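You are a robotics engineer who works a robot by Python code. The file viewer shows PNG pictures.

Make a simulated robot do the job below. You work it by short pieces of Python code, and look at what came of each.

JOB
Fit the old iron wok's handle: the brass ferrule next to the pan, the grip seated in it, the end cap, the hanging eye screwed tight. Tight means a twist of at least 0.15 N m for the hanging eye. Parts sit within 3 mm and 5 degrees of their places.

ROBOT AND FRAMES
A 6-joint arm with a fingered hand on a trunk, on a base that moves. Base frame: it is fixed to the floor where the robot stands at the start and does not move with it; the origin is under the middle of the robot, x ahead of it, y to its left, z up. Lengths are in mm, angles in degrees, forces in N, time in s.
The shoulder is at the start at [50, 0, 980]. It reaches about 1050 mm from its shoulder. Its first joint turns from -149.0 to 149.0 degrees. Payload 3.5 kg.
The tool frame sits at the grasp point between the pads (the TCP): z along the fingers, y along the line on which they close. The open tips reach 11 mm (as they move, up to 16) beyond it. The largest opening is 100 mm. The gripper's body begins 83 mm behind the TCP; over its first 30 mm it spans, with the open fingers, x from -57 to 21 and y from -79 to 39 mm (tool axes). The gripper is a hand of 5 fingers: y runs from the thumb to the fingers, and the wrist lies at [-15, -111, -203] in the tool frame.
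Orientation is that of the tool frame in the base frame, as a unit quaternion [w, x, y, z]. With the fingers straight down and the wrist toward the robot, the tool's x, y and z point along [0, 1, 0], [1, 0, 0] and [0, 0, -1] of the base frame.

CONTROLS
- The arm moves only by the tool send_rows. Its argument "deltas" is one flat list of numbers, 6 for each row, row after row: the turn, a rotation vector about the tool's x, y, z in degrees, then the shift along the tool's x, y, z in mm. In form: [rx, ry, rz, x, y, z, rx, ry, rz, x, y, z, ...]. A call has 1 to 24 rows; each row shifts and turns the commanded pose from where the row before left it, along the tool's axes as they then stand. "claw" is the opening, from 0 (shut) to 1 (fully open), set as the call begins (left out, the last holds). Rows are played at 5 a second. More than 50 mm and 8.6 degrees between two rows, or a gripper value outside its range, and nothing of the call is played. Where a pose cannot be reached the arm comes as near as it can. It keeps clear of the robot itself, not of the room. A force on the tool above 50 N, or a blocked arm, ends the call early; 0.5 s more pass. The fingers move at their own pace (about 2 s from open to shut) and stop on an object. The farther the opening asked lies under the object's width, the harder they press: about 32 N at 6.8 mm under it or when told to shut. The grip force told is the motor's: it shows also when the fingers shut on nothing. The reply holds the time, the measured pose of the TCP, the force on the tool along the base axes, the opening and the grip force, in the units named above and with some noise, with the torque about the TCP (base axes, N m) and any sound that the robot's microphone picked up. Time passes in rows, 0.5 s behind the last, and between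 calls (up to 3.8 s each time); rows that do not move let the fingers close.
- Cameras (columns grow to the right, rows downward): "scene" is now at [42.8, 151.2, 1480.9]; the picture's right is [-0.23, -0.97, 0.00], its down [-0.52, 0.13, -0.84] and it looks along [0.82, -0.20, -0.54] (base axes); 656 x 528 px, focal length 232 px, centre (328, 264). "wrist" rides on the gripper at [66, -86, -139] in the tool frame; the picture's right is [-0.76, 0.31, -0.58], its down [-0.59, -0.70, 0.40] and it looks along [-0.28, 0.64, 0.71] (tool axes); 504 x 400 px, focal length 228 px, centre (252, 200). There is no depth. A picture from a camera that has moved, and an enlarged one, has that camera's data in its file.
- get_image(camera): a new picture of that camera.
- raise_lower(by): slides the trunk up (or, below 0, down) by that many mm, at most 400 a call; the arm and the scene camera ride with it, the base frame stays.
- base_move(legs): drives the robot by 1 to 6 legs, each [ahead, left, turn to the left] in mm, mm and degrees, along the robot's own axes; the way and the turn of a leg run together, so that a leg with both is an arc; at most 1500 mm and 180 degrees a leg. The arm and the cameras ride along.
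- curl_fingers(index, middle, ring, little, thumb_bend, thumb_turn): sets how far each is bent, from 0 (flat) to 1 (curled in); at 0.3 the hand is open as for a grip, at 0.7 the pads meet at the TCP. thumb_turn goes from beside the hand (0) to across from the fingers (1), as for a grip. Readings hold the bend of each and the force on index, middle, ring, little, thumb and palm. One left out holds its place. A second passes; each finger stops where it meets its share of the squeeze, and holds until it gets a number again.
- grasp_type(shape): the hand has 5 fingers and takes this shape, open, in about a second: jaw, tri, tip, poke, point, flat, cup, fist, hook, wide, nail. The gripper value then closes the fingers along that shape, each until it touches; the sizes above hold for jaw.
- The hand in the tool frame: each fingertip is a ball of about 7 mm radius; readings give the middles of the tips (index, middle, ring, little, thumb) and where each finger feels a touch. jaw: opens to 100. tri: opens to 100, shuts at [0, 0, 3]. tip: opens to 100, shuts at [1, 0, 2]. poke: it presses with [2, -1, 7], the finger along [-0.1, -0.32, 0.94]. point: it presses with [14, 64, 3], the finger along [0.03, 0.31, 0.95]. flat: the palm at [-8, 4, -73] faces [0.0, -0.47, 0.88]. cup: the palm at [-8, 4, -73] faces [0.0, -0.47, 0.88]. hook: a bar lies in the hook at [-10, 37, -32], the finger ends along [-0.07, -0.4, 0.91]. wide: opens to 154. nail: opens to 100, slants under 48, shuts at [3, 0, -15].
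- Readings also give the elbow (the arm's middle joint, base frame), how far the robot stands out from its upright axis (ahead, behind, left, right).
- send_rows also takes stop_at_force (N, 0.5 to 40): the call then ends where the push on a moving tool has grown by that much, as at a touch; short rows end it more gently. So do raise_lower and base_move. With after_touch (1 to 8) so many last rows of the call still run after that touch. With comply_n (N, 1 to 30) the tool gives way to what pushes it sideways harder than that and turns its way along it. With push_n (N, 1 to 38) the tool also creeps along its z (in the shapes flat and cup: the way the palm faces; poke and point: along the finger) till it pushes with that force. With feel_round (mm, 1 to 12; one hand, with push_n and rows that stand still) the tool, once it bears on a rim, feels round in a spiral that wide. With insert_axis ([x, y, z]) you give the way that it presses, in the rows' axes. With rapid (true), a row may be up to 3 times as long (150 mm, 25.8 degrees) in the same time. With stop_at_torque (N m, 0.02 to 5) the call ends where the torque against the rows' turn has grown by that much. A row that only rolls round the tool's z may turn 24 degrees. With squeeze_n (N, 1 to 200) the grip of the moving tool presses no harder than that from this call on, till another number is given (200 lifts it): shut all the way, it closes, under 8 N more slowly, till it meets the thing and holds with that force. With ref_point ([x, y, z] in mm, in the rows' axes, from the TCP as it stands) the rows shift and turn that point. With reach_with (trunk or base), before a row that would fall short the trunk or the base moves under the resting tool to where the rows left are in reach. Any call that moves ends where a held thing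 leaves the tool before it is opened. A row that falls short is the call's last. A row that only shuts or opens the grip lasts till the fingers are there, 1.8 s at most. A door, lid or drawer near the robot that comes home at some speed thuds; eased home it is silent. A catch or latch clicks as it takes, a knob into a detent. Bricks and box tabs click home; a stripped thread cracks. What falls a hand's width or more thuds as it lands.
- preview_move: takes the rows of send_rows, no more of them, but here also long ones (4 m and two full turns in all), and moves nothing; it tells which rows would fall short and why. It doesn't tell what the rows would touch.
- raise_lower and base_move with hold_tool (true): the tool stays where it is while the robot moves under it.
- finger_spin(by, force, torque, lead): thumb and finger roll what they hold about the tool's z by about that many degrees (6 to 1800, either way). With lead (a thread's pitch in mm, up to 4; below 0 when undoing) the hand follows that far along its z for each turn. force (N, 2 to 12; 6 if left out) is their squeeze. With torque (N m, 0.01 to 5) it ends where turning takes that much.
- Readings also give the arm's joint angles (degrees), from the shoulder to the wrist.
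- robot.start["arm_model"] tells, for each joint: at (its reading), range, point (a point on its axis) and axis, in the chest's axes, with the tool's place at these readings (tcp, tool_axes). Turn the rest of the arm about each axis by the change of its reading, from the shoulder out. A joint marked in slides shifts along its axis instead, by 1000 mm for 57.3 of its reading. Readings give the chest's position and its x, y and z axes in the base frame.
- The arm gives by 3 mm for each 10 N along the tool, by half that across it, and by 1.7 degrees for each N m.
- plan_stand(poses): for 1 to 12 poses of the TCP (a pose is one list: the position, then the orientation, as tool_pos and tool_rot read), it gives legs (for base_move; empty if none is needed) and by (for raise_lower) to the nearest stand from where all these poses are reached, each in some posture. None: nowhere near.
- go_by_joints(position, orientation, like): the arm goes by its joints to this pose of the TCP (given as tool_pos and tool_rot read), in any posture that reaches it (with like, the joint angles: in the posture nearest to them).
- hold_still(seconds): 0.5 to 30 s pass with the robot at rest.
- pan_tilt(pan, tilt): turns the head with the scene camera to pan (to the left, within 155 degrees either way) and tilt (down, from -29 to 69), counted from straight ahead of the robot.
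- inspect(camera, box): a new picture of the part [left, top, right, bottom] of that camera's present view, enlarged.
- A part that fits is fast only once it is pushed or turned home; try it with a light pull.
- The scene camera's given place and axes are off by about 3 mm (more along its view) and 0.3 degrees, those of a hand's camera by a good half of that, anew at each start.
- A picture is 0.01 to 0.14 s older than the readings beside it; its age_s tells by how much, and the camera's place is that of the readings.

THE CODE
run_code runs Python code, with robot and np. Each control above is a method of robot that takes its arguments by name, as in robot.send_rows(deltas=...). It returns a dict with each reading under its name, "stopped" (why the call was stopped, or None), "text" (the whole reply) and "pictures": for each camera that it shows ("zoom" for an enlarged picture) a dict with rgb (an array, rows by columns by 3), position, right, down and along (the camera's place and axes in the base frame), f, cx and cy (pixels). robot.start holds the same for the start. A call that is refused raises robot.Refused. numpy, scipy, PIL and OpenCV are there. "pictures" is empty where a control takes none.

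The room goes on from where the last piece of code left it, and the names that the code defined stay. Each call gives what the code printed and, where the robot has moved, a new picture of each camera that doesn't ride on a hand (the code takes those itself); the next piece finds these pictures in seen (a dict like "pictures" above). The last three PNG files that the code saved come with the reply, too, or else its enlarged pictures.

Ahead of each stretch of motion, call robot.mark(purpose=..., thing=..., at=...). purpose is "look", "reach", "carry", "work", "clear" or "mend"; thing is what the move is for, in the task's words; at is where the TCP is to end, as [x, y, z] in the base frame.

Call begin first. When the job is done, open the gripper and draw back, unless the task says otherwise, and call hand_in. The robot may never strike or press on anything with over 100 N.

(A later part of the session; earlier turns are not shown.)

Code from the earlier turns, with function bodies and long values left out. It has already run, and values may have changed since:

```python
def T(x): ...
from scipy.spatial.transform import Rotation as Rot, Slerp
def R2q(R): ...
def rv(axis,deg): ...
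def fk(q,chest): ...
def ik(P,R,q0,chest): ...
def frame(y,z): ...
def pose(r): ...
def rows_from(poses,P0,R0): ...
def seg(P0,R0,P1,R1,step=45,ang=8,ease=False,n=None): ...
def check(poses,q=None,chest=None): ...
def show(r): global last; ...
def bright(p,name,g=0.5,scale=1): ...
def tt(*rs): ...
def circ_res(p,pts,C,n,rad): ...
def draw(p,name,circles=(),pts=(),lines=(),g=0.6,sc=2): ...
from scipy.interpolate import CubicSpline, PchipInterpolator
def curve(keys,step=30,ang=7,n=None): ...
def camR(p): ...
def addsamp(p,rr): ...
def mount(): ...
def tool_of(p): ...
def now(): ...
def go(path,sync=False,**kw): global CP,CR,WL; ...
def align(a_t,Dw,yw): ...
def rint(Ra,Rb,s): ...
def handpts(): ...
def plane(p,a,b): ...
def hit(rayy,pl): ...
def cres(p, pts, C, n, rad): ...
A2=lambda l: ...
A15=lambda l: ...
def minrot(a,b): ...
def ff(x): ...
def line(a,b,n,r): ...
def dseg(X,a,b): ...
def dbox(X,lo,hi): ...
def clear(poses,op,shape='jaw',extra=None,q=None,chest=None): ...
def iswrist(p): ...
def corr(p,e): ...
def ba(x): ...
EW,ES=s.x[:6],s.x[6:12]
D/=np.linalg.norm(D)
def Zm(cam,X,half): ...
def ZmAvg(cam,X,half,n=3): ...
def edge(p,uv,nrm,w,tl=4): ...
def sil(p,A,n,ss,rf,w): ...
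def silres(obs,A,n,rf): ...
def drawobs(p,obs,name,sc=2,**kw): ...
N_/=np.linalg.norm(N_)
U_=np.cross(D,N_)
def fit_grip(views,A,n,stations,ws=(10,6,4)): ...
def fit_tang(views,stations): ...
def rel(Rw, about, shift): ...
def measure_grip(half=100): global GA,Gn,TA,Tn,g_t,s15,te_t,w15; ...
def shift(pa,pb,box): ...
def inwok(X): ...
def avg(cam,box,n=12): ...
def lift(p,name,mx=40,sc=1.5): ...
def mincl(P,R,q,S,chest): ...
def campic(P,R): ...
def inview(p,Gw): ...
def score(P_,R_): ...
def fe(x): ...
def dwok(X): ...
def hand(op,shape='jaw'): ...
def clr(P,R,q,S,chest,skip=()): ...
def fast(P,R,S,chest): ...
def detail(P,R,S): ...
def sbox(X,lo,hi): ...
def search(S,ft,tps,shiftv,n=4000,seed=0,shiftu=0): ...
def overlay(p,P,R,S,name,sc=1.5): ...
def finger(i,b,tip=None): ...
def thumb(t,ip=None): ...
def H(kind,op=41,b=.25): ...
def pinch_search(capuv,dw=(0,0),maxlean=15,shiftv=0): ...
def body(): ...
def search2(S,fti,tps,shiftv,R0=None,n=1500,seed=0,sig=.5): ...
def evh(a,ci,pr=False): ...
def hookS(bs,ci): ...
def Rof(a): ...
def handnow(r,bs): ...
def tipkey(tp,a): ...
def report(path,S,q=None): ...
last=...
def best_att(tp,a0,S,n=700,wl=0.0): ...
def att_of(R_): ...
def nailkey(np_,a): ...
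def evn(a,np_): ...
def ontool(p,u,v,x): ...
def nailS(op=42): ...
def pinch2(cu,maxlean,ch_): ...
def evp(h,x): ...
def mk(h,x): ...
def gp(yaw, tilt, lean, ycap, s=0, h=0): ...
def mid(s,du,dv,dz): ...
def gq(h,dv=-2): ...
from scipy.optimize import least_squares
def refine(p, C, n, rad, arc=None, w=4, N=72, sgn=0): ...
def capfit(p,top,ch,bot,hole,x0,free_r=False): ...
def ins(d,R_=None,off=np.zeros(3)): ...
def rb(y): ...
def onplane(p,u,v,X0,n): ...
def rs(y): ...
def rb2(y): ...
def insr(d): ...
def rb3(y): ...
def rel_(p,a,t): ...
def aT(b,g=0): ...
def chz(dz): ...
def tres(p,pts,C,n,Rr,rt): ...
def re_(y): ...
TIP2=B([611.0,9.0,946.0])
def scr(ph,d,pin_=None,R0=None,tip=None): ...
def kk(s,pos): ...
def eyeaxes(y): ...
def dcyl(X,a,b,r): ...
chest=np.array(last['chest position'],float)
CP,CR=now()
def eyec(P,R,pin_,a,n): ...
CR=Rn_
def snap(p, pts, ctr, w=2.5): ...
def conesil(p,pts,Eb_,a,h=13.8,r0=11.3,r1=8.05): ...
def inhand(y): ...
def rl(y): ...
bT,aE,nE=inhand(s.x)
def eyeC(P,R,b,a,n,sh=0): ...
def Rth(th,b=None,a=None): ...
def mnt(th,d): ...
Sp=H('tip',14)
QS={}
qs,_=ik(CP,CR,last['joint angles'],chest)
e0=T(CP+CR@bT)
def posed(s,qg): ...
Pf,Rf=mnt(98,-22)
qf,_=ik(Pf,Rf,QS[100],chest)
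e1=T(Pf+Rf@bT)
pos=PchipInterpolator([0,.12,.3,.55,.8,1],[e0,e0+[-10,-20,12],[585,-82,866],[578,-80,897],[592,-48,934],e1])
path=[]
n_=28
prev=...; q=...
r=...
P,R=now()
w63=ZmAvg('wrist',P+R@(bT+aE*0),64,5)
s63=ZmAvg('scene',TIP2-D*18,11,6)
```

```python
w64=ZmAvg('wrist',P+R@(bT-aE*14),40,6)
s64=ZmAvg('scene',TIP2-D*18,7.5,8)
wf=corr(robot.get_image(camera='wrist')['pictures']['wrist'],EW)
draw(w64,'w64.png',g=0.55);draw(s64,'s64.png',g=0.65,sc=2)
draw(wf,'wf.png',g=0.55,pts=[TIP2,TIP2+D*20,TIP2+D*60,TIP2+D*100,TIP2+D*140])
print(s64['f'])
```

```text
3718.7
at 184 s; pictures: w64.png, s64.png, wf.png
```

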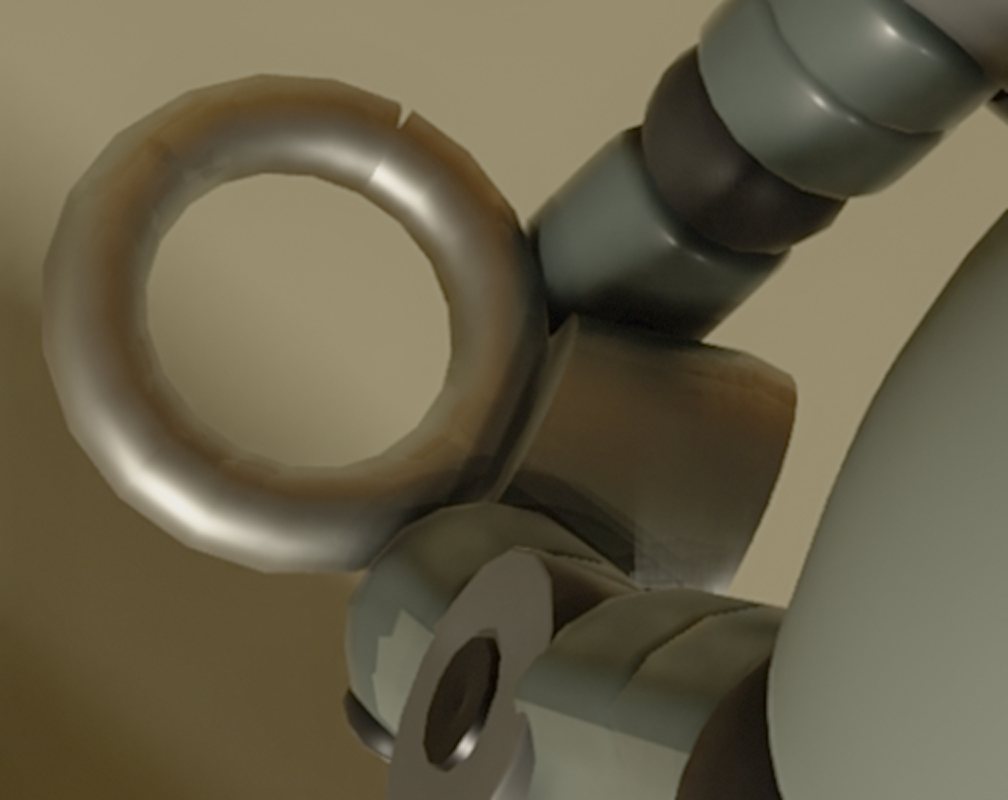

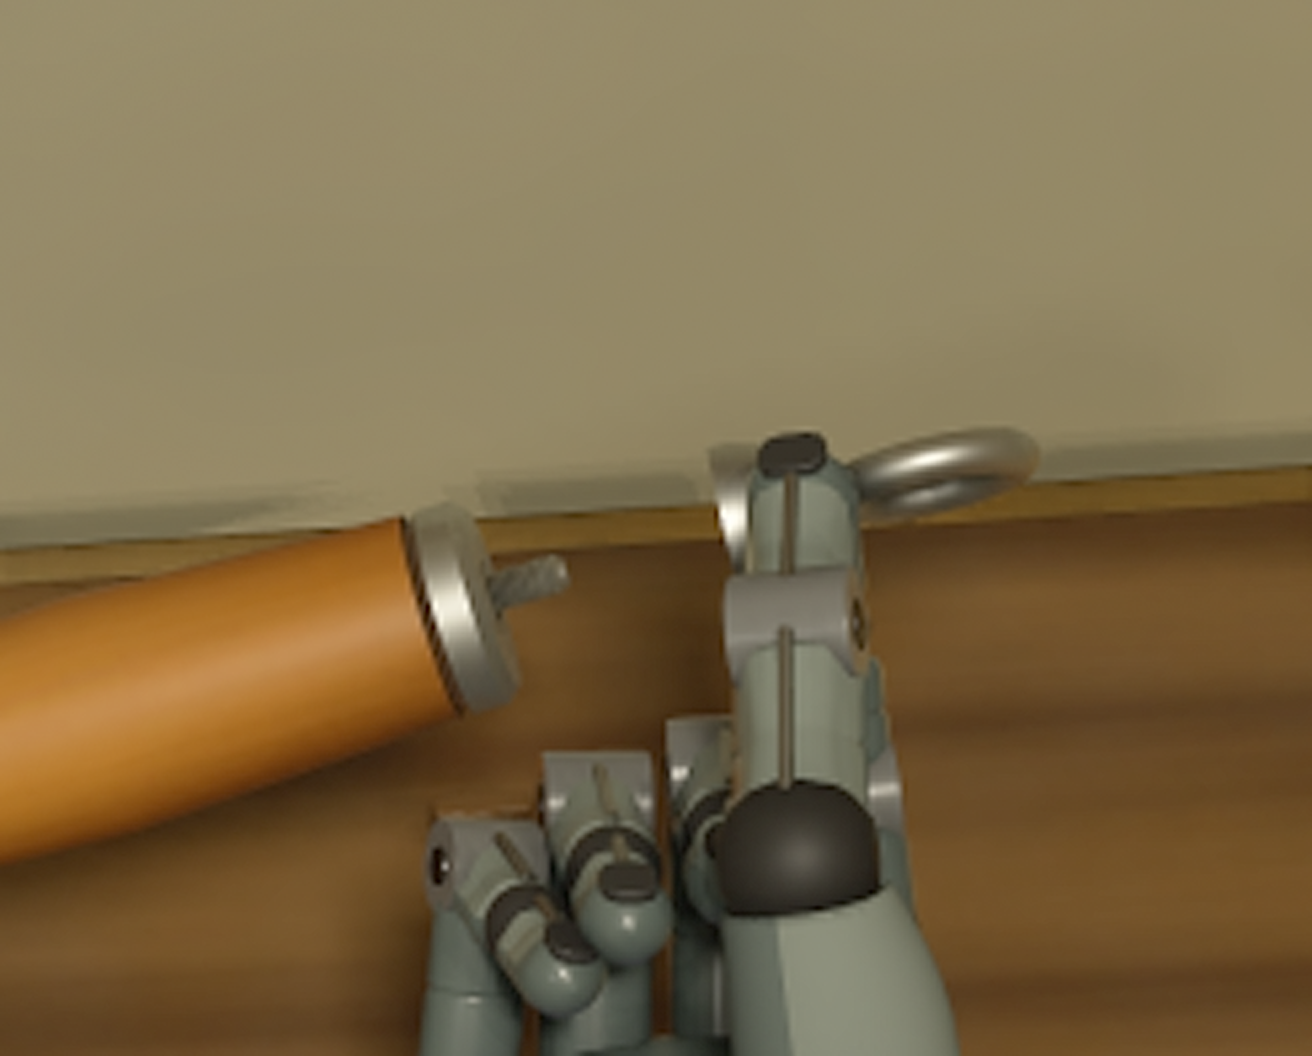

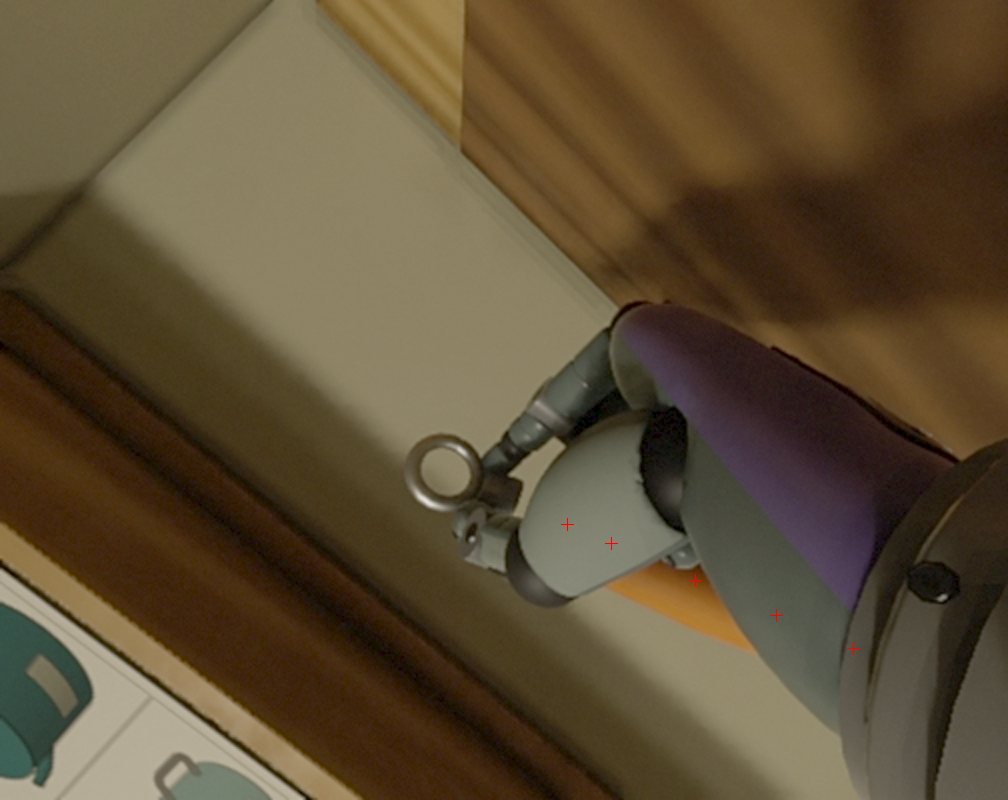

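```python
ctr=np.array([298,322])/2
ringO=snap(w64,A2([(42,310),(55,230),(85,165),(150,112),(200,88),(265,74),(335,80),(380,97),(440,132),(480,168),(512,212),(48,370),(80,440),(125,502),(190,550),(265,572),(340,573)]),ctr)
ringI=snap(w64,A2([(146,310),(158,245),(200,197),(270,173),(330,178),(385,202),(432,262),(451,335),(442,390),(400,443),(340,467),(280,465),(215,436),(165,380)]),ctr)
nb=snap(w64,A2([(796,390),(793,430),(780,480),(760,530),(738,572)]),np.array([600,420])/2)
ntp=A2([(577,322),(565,370),(540,430),(505,487)])
cs=A2([(720,346),(755,356)])
sO=A2([(1040,455),(1022,433),(985,427),(930,436),(880,452),(1022,484),(970,505),(920,517),(880,521)])
sb_=A2([(709,455),(716,492),(727,533),(738,565)]);sc_=A2([(728,445),(752,446)])
def fit_eye(w,s_,y0,ringO,ringI,nb,ntp,cs,sO,sb_,sc_):
    def rl(y):
        b,a,n=inhand(y);Eb_,a,n=P+R@b,R@a,R@n;sh=s_['right']*y[6]+s_['down']*y[7]
        return np.r_[tres(w,np.r_[ringO,ringI],Eb_-a*28.8,n,13.06,y[8]),cres(w,nb,Eb_,a,11.3),cres(w,ntp,Eb_-a*13.8,a,8.05)*.5,conesil(w,cs,Eb_,a)*.5,
           tres(s_,sO,Eb_-a*28.8+sh,n,13.06,3.26)*.6,np.abs(cres(s_,sb_,Eb_+sh,a,11.3))*.3,conesil(s_,sc_,Eb_+sh,a)*.6,y[6]*.02,y[7]*.02]
    s=least_squares(rl,y0,x_scale=[1,1,1,.05,.05,.05,1,1,.3],loss='soft_l1',f_scale=.15)
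    print(s.x.round(3),np.sqrt(np.mean(s.fun**2)),np.sqrt(np.diag(np.linalg.inv(s.jac.T@s.jac)))*0.15);return s.x
y=fit_eye(w64,s64,[-10,1.9,1.9,0.03,-.29,0.05,0,0,3.2],ringO,ringI,nb,ntp,cs,sO,sb_,sc_)
bT,aE,nE=inhand(y);sh=s64['right']*y[6]+s64['down']*y[7]
print('axis',T(R@aE),'vs',T(D),'tilt U,N deg',np.degrees((R@aE)@U_),np.degrees((R@aE)@N_))
draw(w64,'w64o.png',circles=eyeC(P,R,bT,aE,nE),g=0.55);draw(s64,'s64o.png',circles=eyeC(P,R,bT,aE,nE,sh)+[(TIP2,D,2.1),(TIP2+D*11,D,13.2)],g=0.65)
Eb_=P+R@bT
dv_=(TIP2-s64['position']);dv_/=np.linalg.norm(dv_);Lp=np.cross(dv_,D);Lp/=np.linalg.norm(Lp);Lp*=np.sign(Lp[2])
tS=onplane(s64,563/2,571/2,Eb_+sh,np.cross(D,Lp))-sh
print('tip from base: along',(tS-Eb_)@D,'Lp',(tS-Eb_)@Lp,Lp@U_,Lp@N_,' TIP2 from base',(TIP2-Eb_)@D,(TIP2-Eb_)@U_,(TIP2-Eb_)@N_)
wg=ZmAvg('wrist',TIP2+D*55+N_*16,45,3);draw(wg,'wg.png',g=0.55,pts=[TIP2+D*d_+N_*17 for d_ in (30,50,70,90)])
```

```text
[-10.26   2.1    3.26   0.01  -0.22   0.03  -1.48   2.76   3.15] 0.12690401507366694 [0.13 0.35 0.38 0.01 0.01 0.01 0.21 0.31 0.03]
axis [ 0.02  0.97 -0.24] vs [-0.    0.95 -0.31] tilt U,N deg 1.3315653132954879 4.051595514733692
tip from base: along 23.488414528598156 Lp 0.0396011062836587 0.6912917509404224 0.7225757504107959  TIP2 from base 24.581154831738573 -0.6434557732970887 -1.9132663749522967
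at 184 s; pictures: w64o.png, s64o.png, wg.png
```

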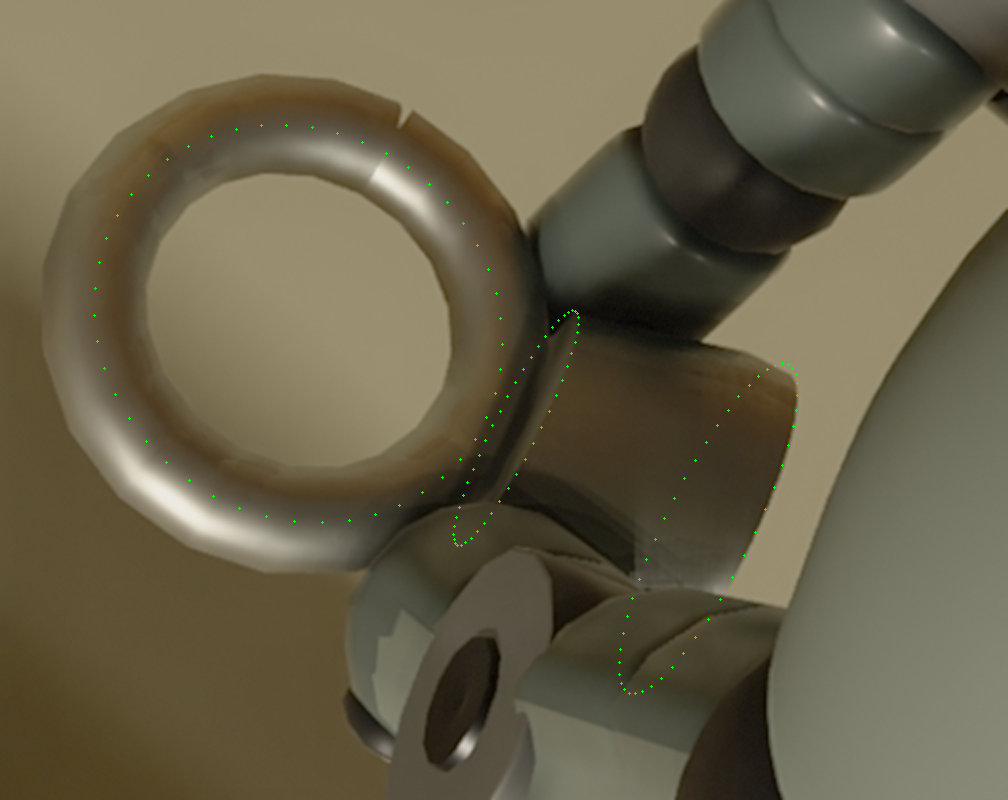

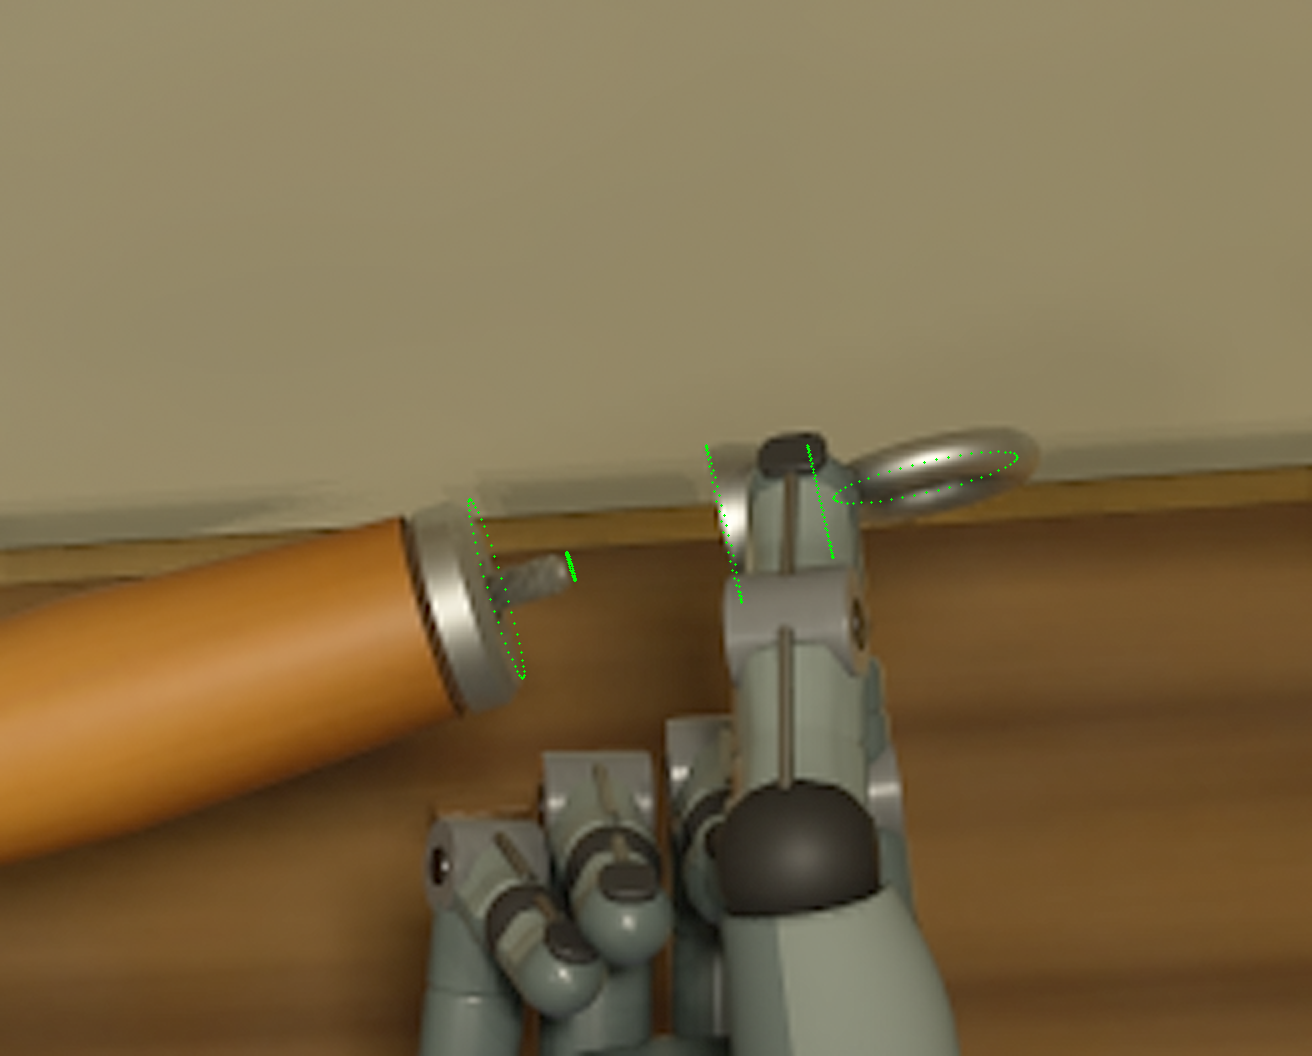

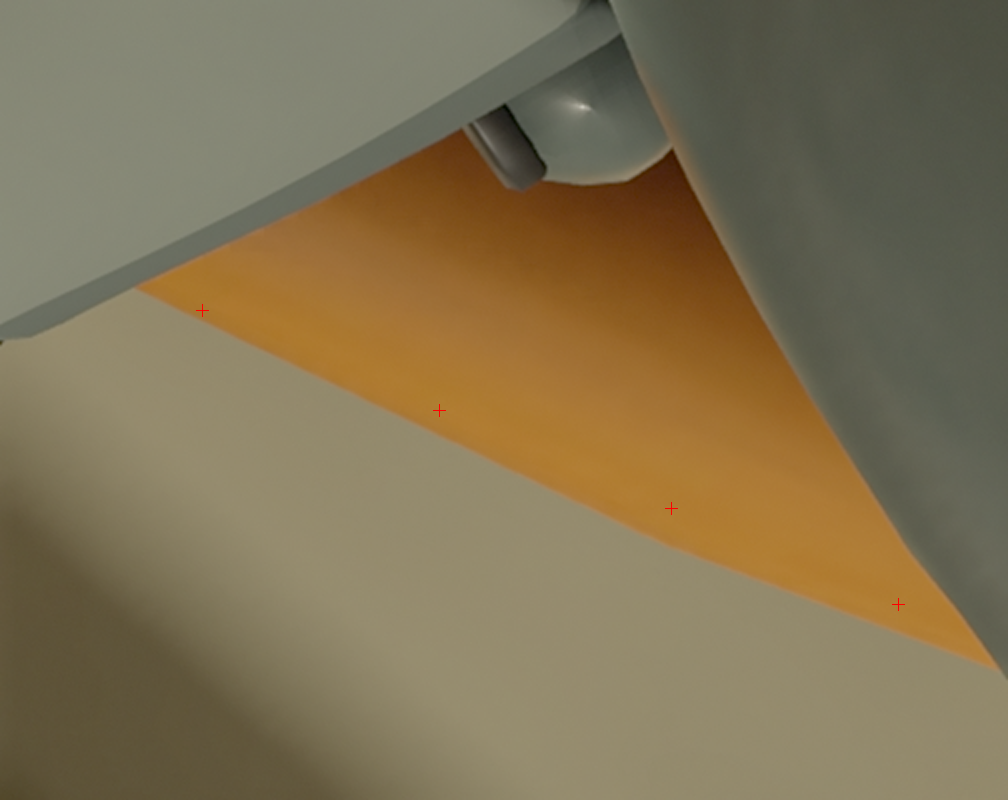

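```python
TIPw=TIP2.copy()
Xc=CP+CR@bT+D*23.5-0.57*U_+0.6*N_
def mnt(th,d,off=0): R_=Rth(th);return (Xc+off+D*d-R_@bT,R_)
Pf,Rf=mnt(96,-3)
qf,_=ik(Pf,Rf,last['joint angles'],chest);print(qf.round(1),T(Xc))
path=seg(CP,CR,Pf,Rf,n=4);path=path[:3]+[mnt(96,-4.5)]+path[3:]
if qf[4]>-162:
    r=go(path,stop_at_force=2.5)
    P,R=now();print(last['fingertips'],last['finger forces'])
    w65=ZmAvg('wrist',P+R@(bT-aE*14),42,6); s65=ZmAvg('scene',TIP2-D*10,11,8)
    draw(w65,'w65.png',circles=eyeC(P,R,bT,aE,nE)+[(P+R@(bT+aE*3),R@aE,2.1),(P+R@(bT+aE*4),R@aE,3)],g=0.55); draw(s65,'s65.png',g=0.65,sc=2)
```

```text
[  14.3   60.     0.     3.5 -156.9  -33.   -29.6] [611.62  10.76 946.83]
t 185.1 stop None T [605.19  -1.89 950.  ] F(T) [ 0.08 -0.6  -0.6 ] tq [0.01, 0.01, -0.04] w 18.6 ff 8.3 q [14.5, 60.1, 0.0, 3.4, -157.4, -32.8, -29.1]
  | touch: [[0.0, 9.4, 4.5], -, -, -, [-0.9, -8.1, 4.1]]
  tool [604.37  -2.45 950.18] cmd-meas [ 1.72  0.98 -1.03] [-0.07  0.03 -0.04]
[[0.6, 13.4, 3.6], [-7.7, -14.8, -49.1], [-23.1, -18.5, -55.1], [-32.1, -16.8, -62.1], [1.1, -13.4, 3.2]] [6.9, 0.0, 0.0, 0.0, 6.4, 0.0]
at 185 s; pictures: scene, w65.png, s65.png
```

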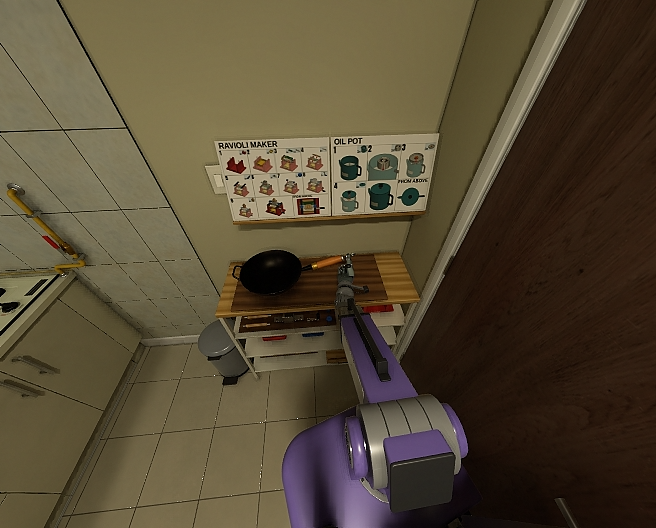

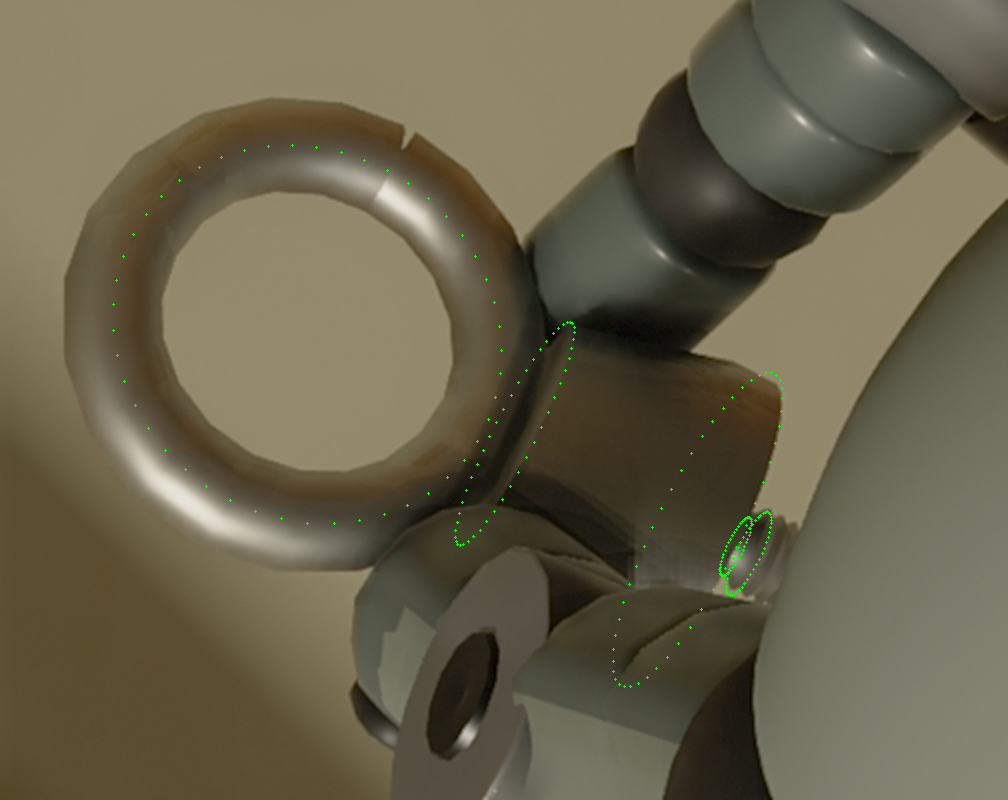

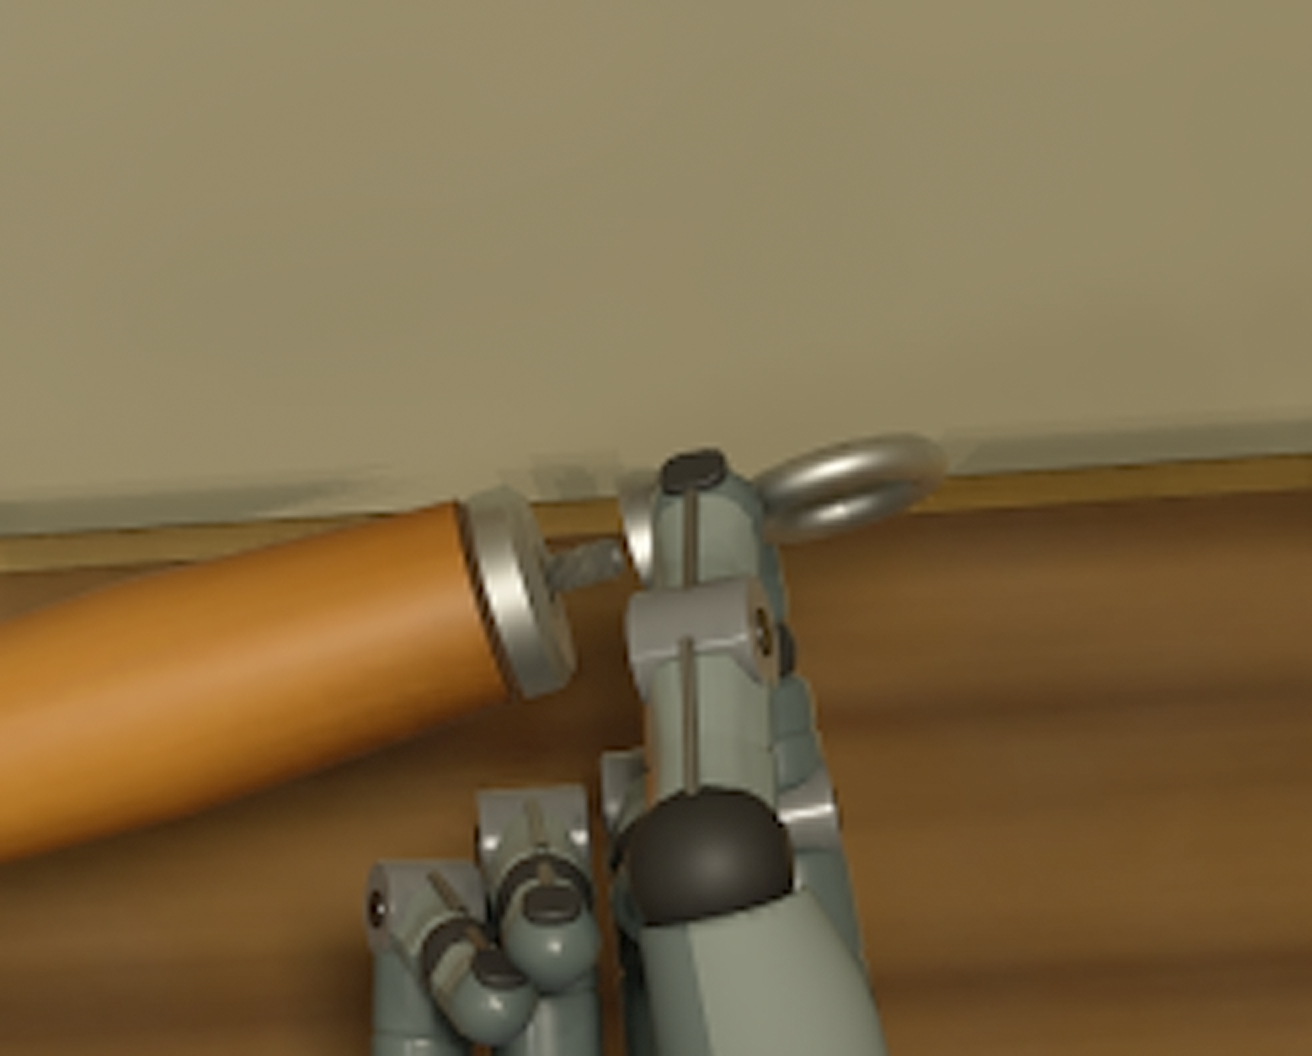

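```python
Eb_=P+R@bT;a=R@aE;n=R@nE
sO=A2([(948,462),(928,439),(895,434),(840,445),(790,463),(930,495),(880,520),(830,538),(790,543)])
sb_=A2([(619,497),(627,540),(639,578)]);sc_=A2([(640,485)])
def rs(y):
    sh=s65['right']*y[0]+s65['down']*y[1]
    return np.r_[tres(s65,sO,Eb_-a*28.8+sh,n,13.06,3.26),np.abs(cres(s65,sb_,Eb_+sh,a,11.3))*.3,conesil(s65,sc_,Eb_+sh,a)]
s=least_squares(rs,[-1.5,2.]);print(s.x,s.fun.round(2));sh=s65['right']*s.x[0]+s65['down']*s.x[1]
tS=onplane(s65,619/2,555/2,Eb_+sh,np.cross(D,Lp))-sh
print('tip from base: along',(tS-Eb_)@D,'Lp',(tS-Eb_)@Lp)
draw(s65,'s65o.png',circles=eyeC(P,R,bT,aE,nE,sh),pts=[Eb_+sh],g=0.65)
w66=ZmAvg('wrist',P+R@(bT+aE*3),15,6)
draw(w66,'w66.png',pts=[P+R@(bT+aE*d_) for d_ in (0,3,6)],lines=[(P+R@(bT+aE*3)+s_*3*np.cross(a,w66['along'])/np.linalg.norm(np.cross(a,w66['along'])),P+R@(bT+aE*9)+s_*3*np.cross(a,w66['along'])/np.linalg.norm(np.cross(a,w66['along']))) for s_ in (1,-1)],g=0.55);print(w66['f'])
```

```text
[-0.72  1.76] [ 0.12  0.22  0.42  0.11 -0.23 -0.28 -0.38 -0.06 -0.45  0.13  0.01  0.03
 -1.62]
tip from base: along 2.548709223572928 Lp 0.31681463459079345
3639.3
at 185 s; pictures: s65o.png, w66.png
```

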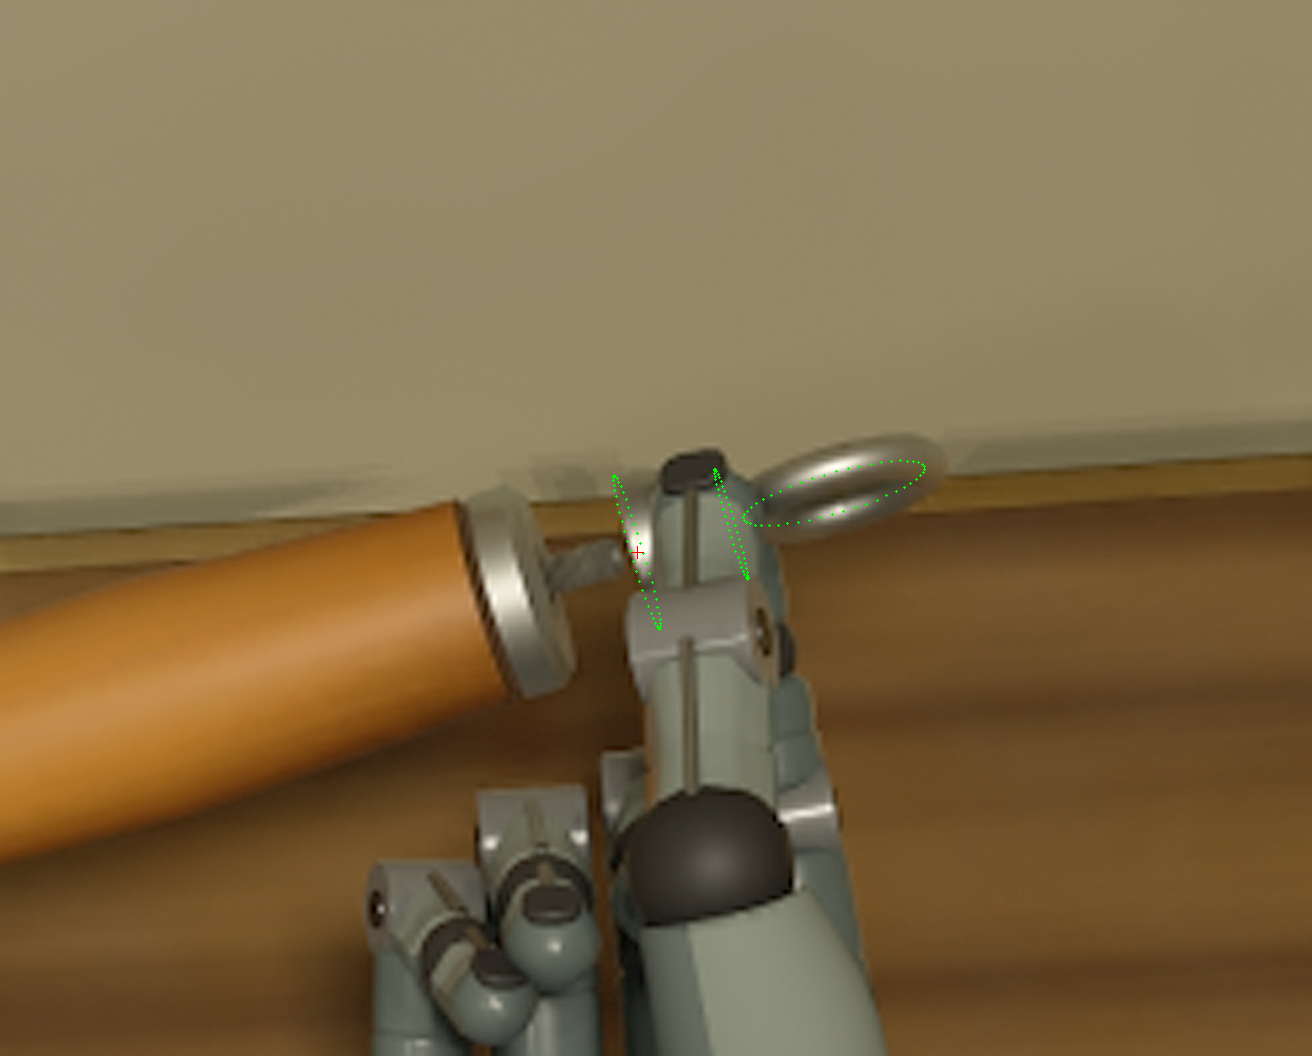

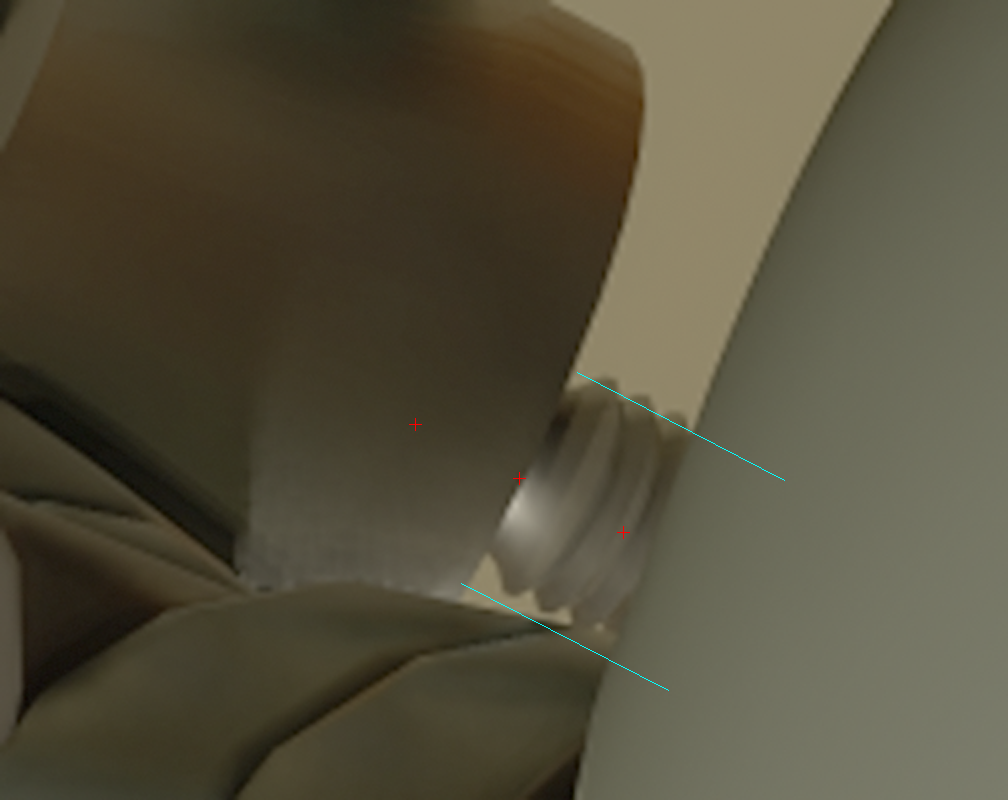

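```python
Xc=Xc-0.3*N_+0.6*U_
robot.mark(purpose='carry',thing='hanging eye',at=[float(a) for a in mnt(96,3)[0]])
path=[mnt(96,d_) for d_ in (-2,-1,0,1,2,3,4,5,6,7,8)]
r=go(path,stop_at_force=2.0)
print('depth by command',(CP+CR@bT-Xc)@D)
P,R=now();print(last['fingertips'],last['finger forces'])
w67=ZmAvg('wrist',P+R@(bT-aE*14),42,4); s67=ZmAvg('scene',TIP2-D*10,11,6)
draw(w67,'w67.png',circles=eyeC(P,R,bT,aE,nE),g=0.55); draw(s67,'s67.png',g=0.65,sc=2)
```

```text
t 187.6 stop stopped in row 10: the force on the tool changed by as much as was asked; the commanded pose now lies on the row's line, as far along as the tool got T [606.38   4.44 946.4 ] F(T) [-1.23 -1.11 -0.3 ] tq [-0.01, 0.04, -0.02] w 12.4 ff 8.9 q [13.6, 59.9, 0.0, 3.5, -156.2, -33.3, -30.1]
  | touch: [[-0.6, 8.6, 4.4], -, -, -, [-0.6, -7.7, 4.1]]
  | stopped in row 10: the force on the tool changed by as much as was asked; the commanded pose now lies on the row's line, as far along as the tool got
  tool [605.42   3.43 945.9 ] cmd-meas [0. 0. 0.] [0. 0. 0.]
depth by command 2.6656695493197966
[[1.6, 13.2, 3.3], [-7.7, -14.8, -49.1], [-23.1, -18.5, -55.1], [-32.1, -16.8, -62.1], [-0.1, -13.5, 2.7]] [7.2, 0.0, 0.1, 0.1, 7.2, 0.1]
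at 188 s; pictures: scene, w67.png, s67.png
```

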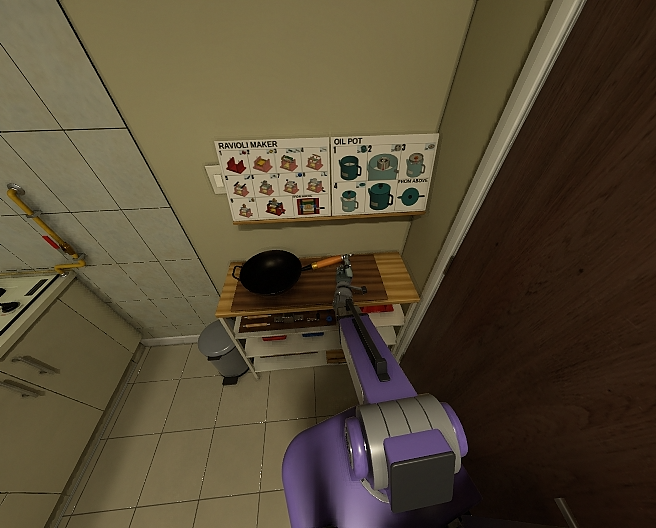

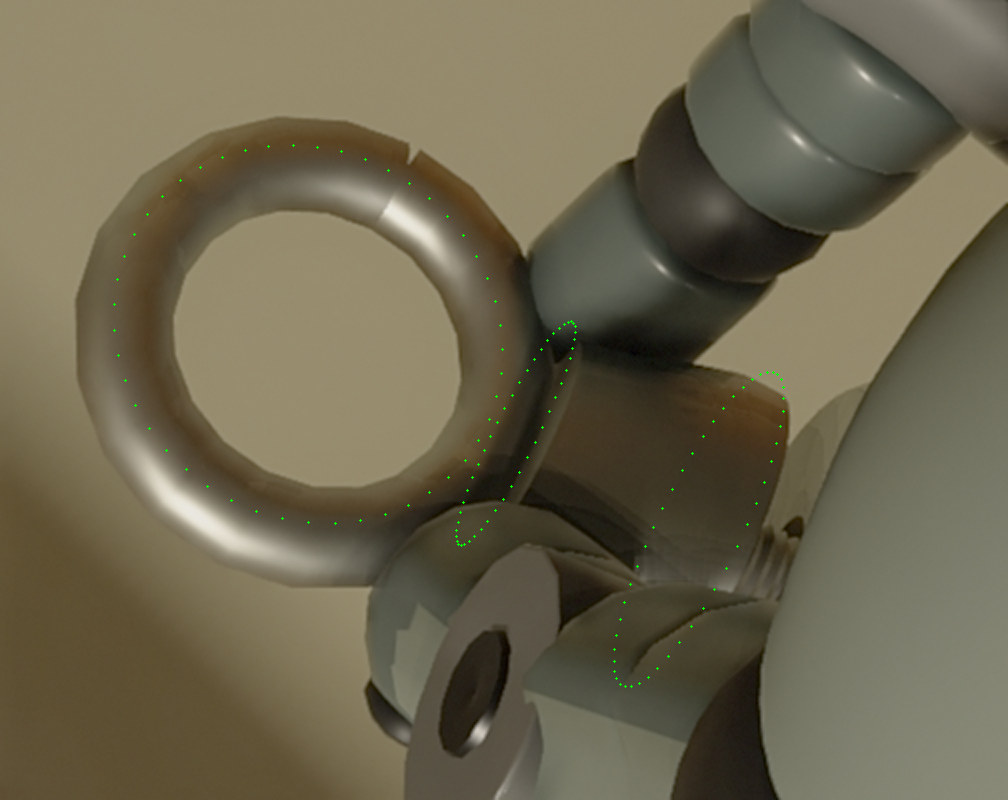

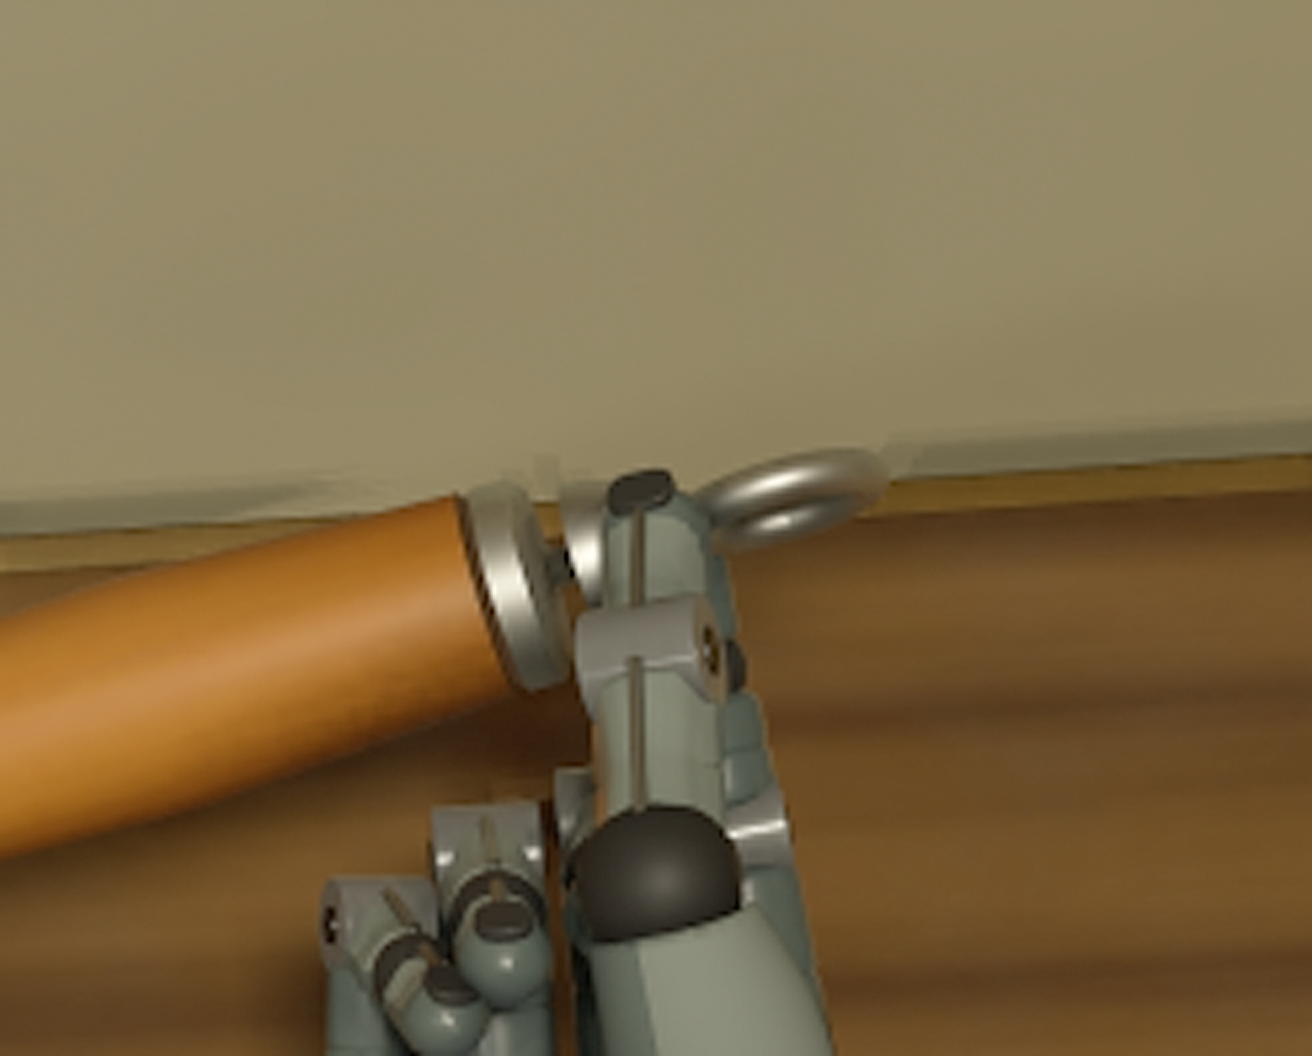

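```python
CR=Rth(96)
b2=np.array([-11.2,0.6,2.5])
X2=CP+CR@b2
def st1(th,d): R_=Rth(th);return (X2+D*d-R_@b2,R_)
ths=np.linspace(96,7,25)[1:]
path=[st1(t_,0.5*min(1,(i+1)/3)+0.3*(i+1)/24) for i,t_ in enumerate(ths)]
q=last['joint angles'];mn={}
for P_,R_ in path:
    q,e=ik(P_,R_,q,chest);c=clr(P_,R_,q,Sp,chest,skip=('eye','tang'))
    for k_,v_ in c.items(): mn[k_]=min(mn.get(k_,999),v_)
print(q.round(),{k_:round(v_) for k_,v_ in mn.items() if v_<50})
robot.mark(purpose='work',thing='hanging eye',at=[float(a) for a in path[-1][0]])
r=go(path[:12],stop_at_force=5)
P,R=now();print(last['fingertips'],last['finger forces'])
w68=ZmAvg('wrist',P+R@(bT-aE*14),42,3); s68=ZmAvg('scene',TIP2-D*10,11,4)
draw(w68,'w68.png',circles=eyeC(P,R,bT,aE,nE),g=0.55); draw(s68,'s68.png',g=0.65,sc=2)
```

```text
[   8.   87.    0.   11.  -27.  -93. -163.] {'ledge': 30, 'grip': 7, 'cap': 7}
t 189.7 stop stopped in row 8: the held thing left the tool; the commanded pose is now the measured one T [604.07   6.87 948.  ] F(T) [ 0.61  0.4  -0.6 ] tq [0.02, 0.03, -0.05] w 0.0 ff 17.3 q [10.2, 68.9, 0.0, 1.9, -87.4, -22.7, -98.6]
  | stopped in row 8: the held thing left the tool; the commanded pose is now the measured one
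  tool [605.02   6.51 947.82] cmd-meas [0. 0. 0.] [0. 0. 0.]
[[3.3, 4.9, 0.5], [-7.7, -14.8, -49.1], [-23.1, -18.5, -55.1], [-32.1, -16.8, -62.1], [-1.6, -2.5, -0.2]] [0.1, 0.0, 0.0, 0.0, 0.0, 0.1]
at 190 s; pictures: scene, w68.png, s68.png
```

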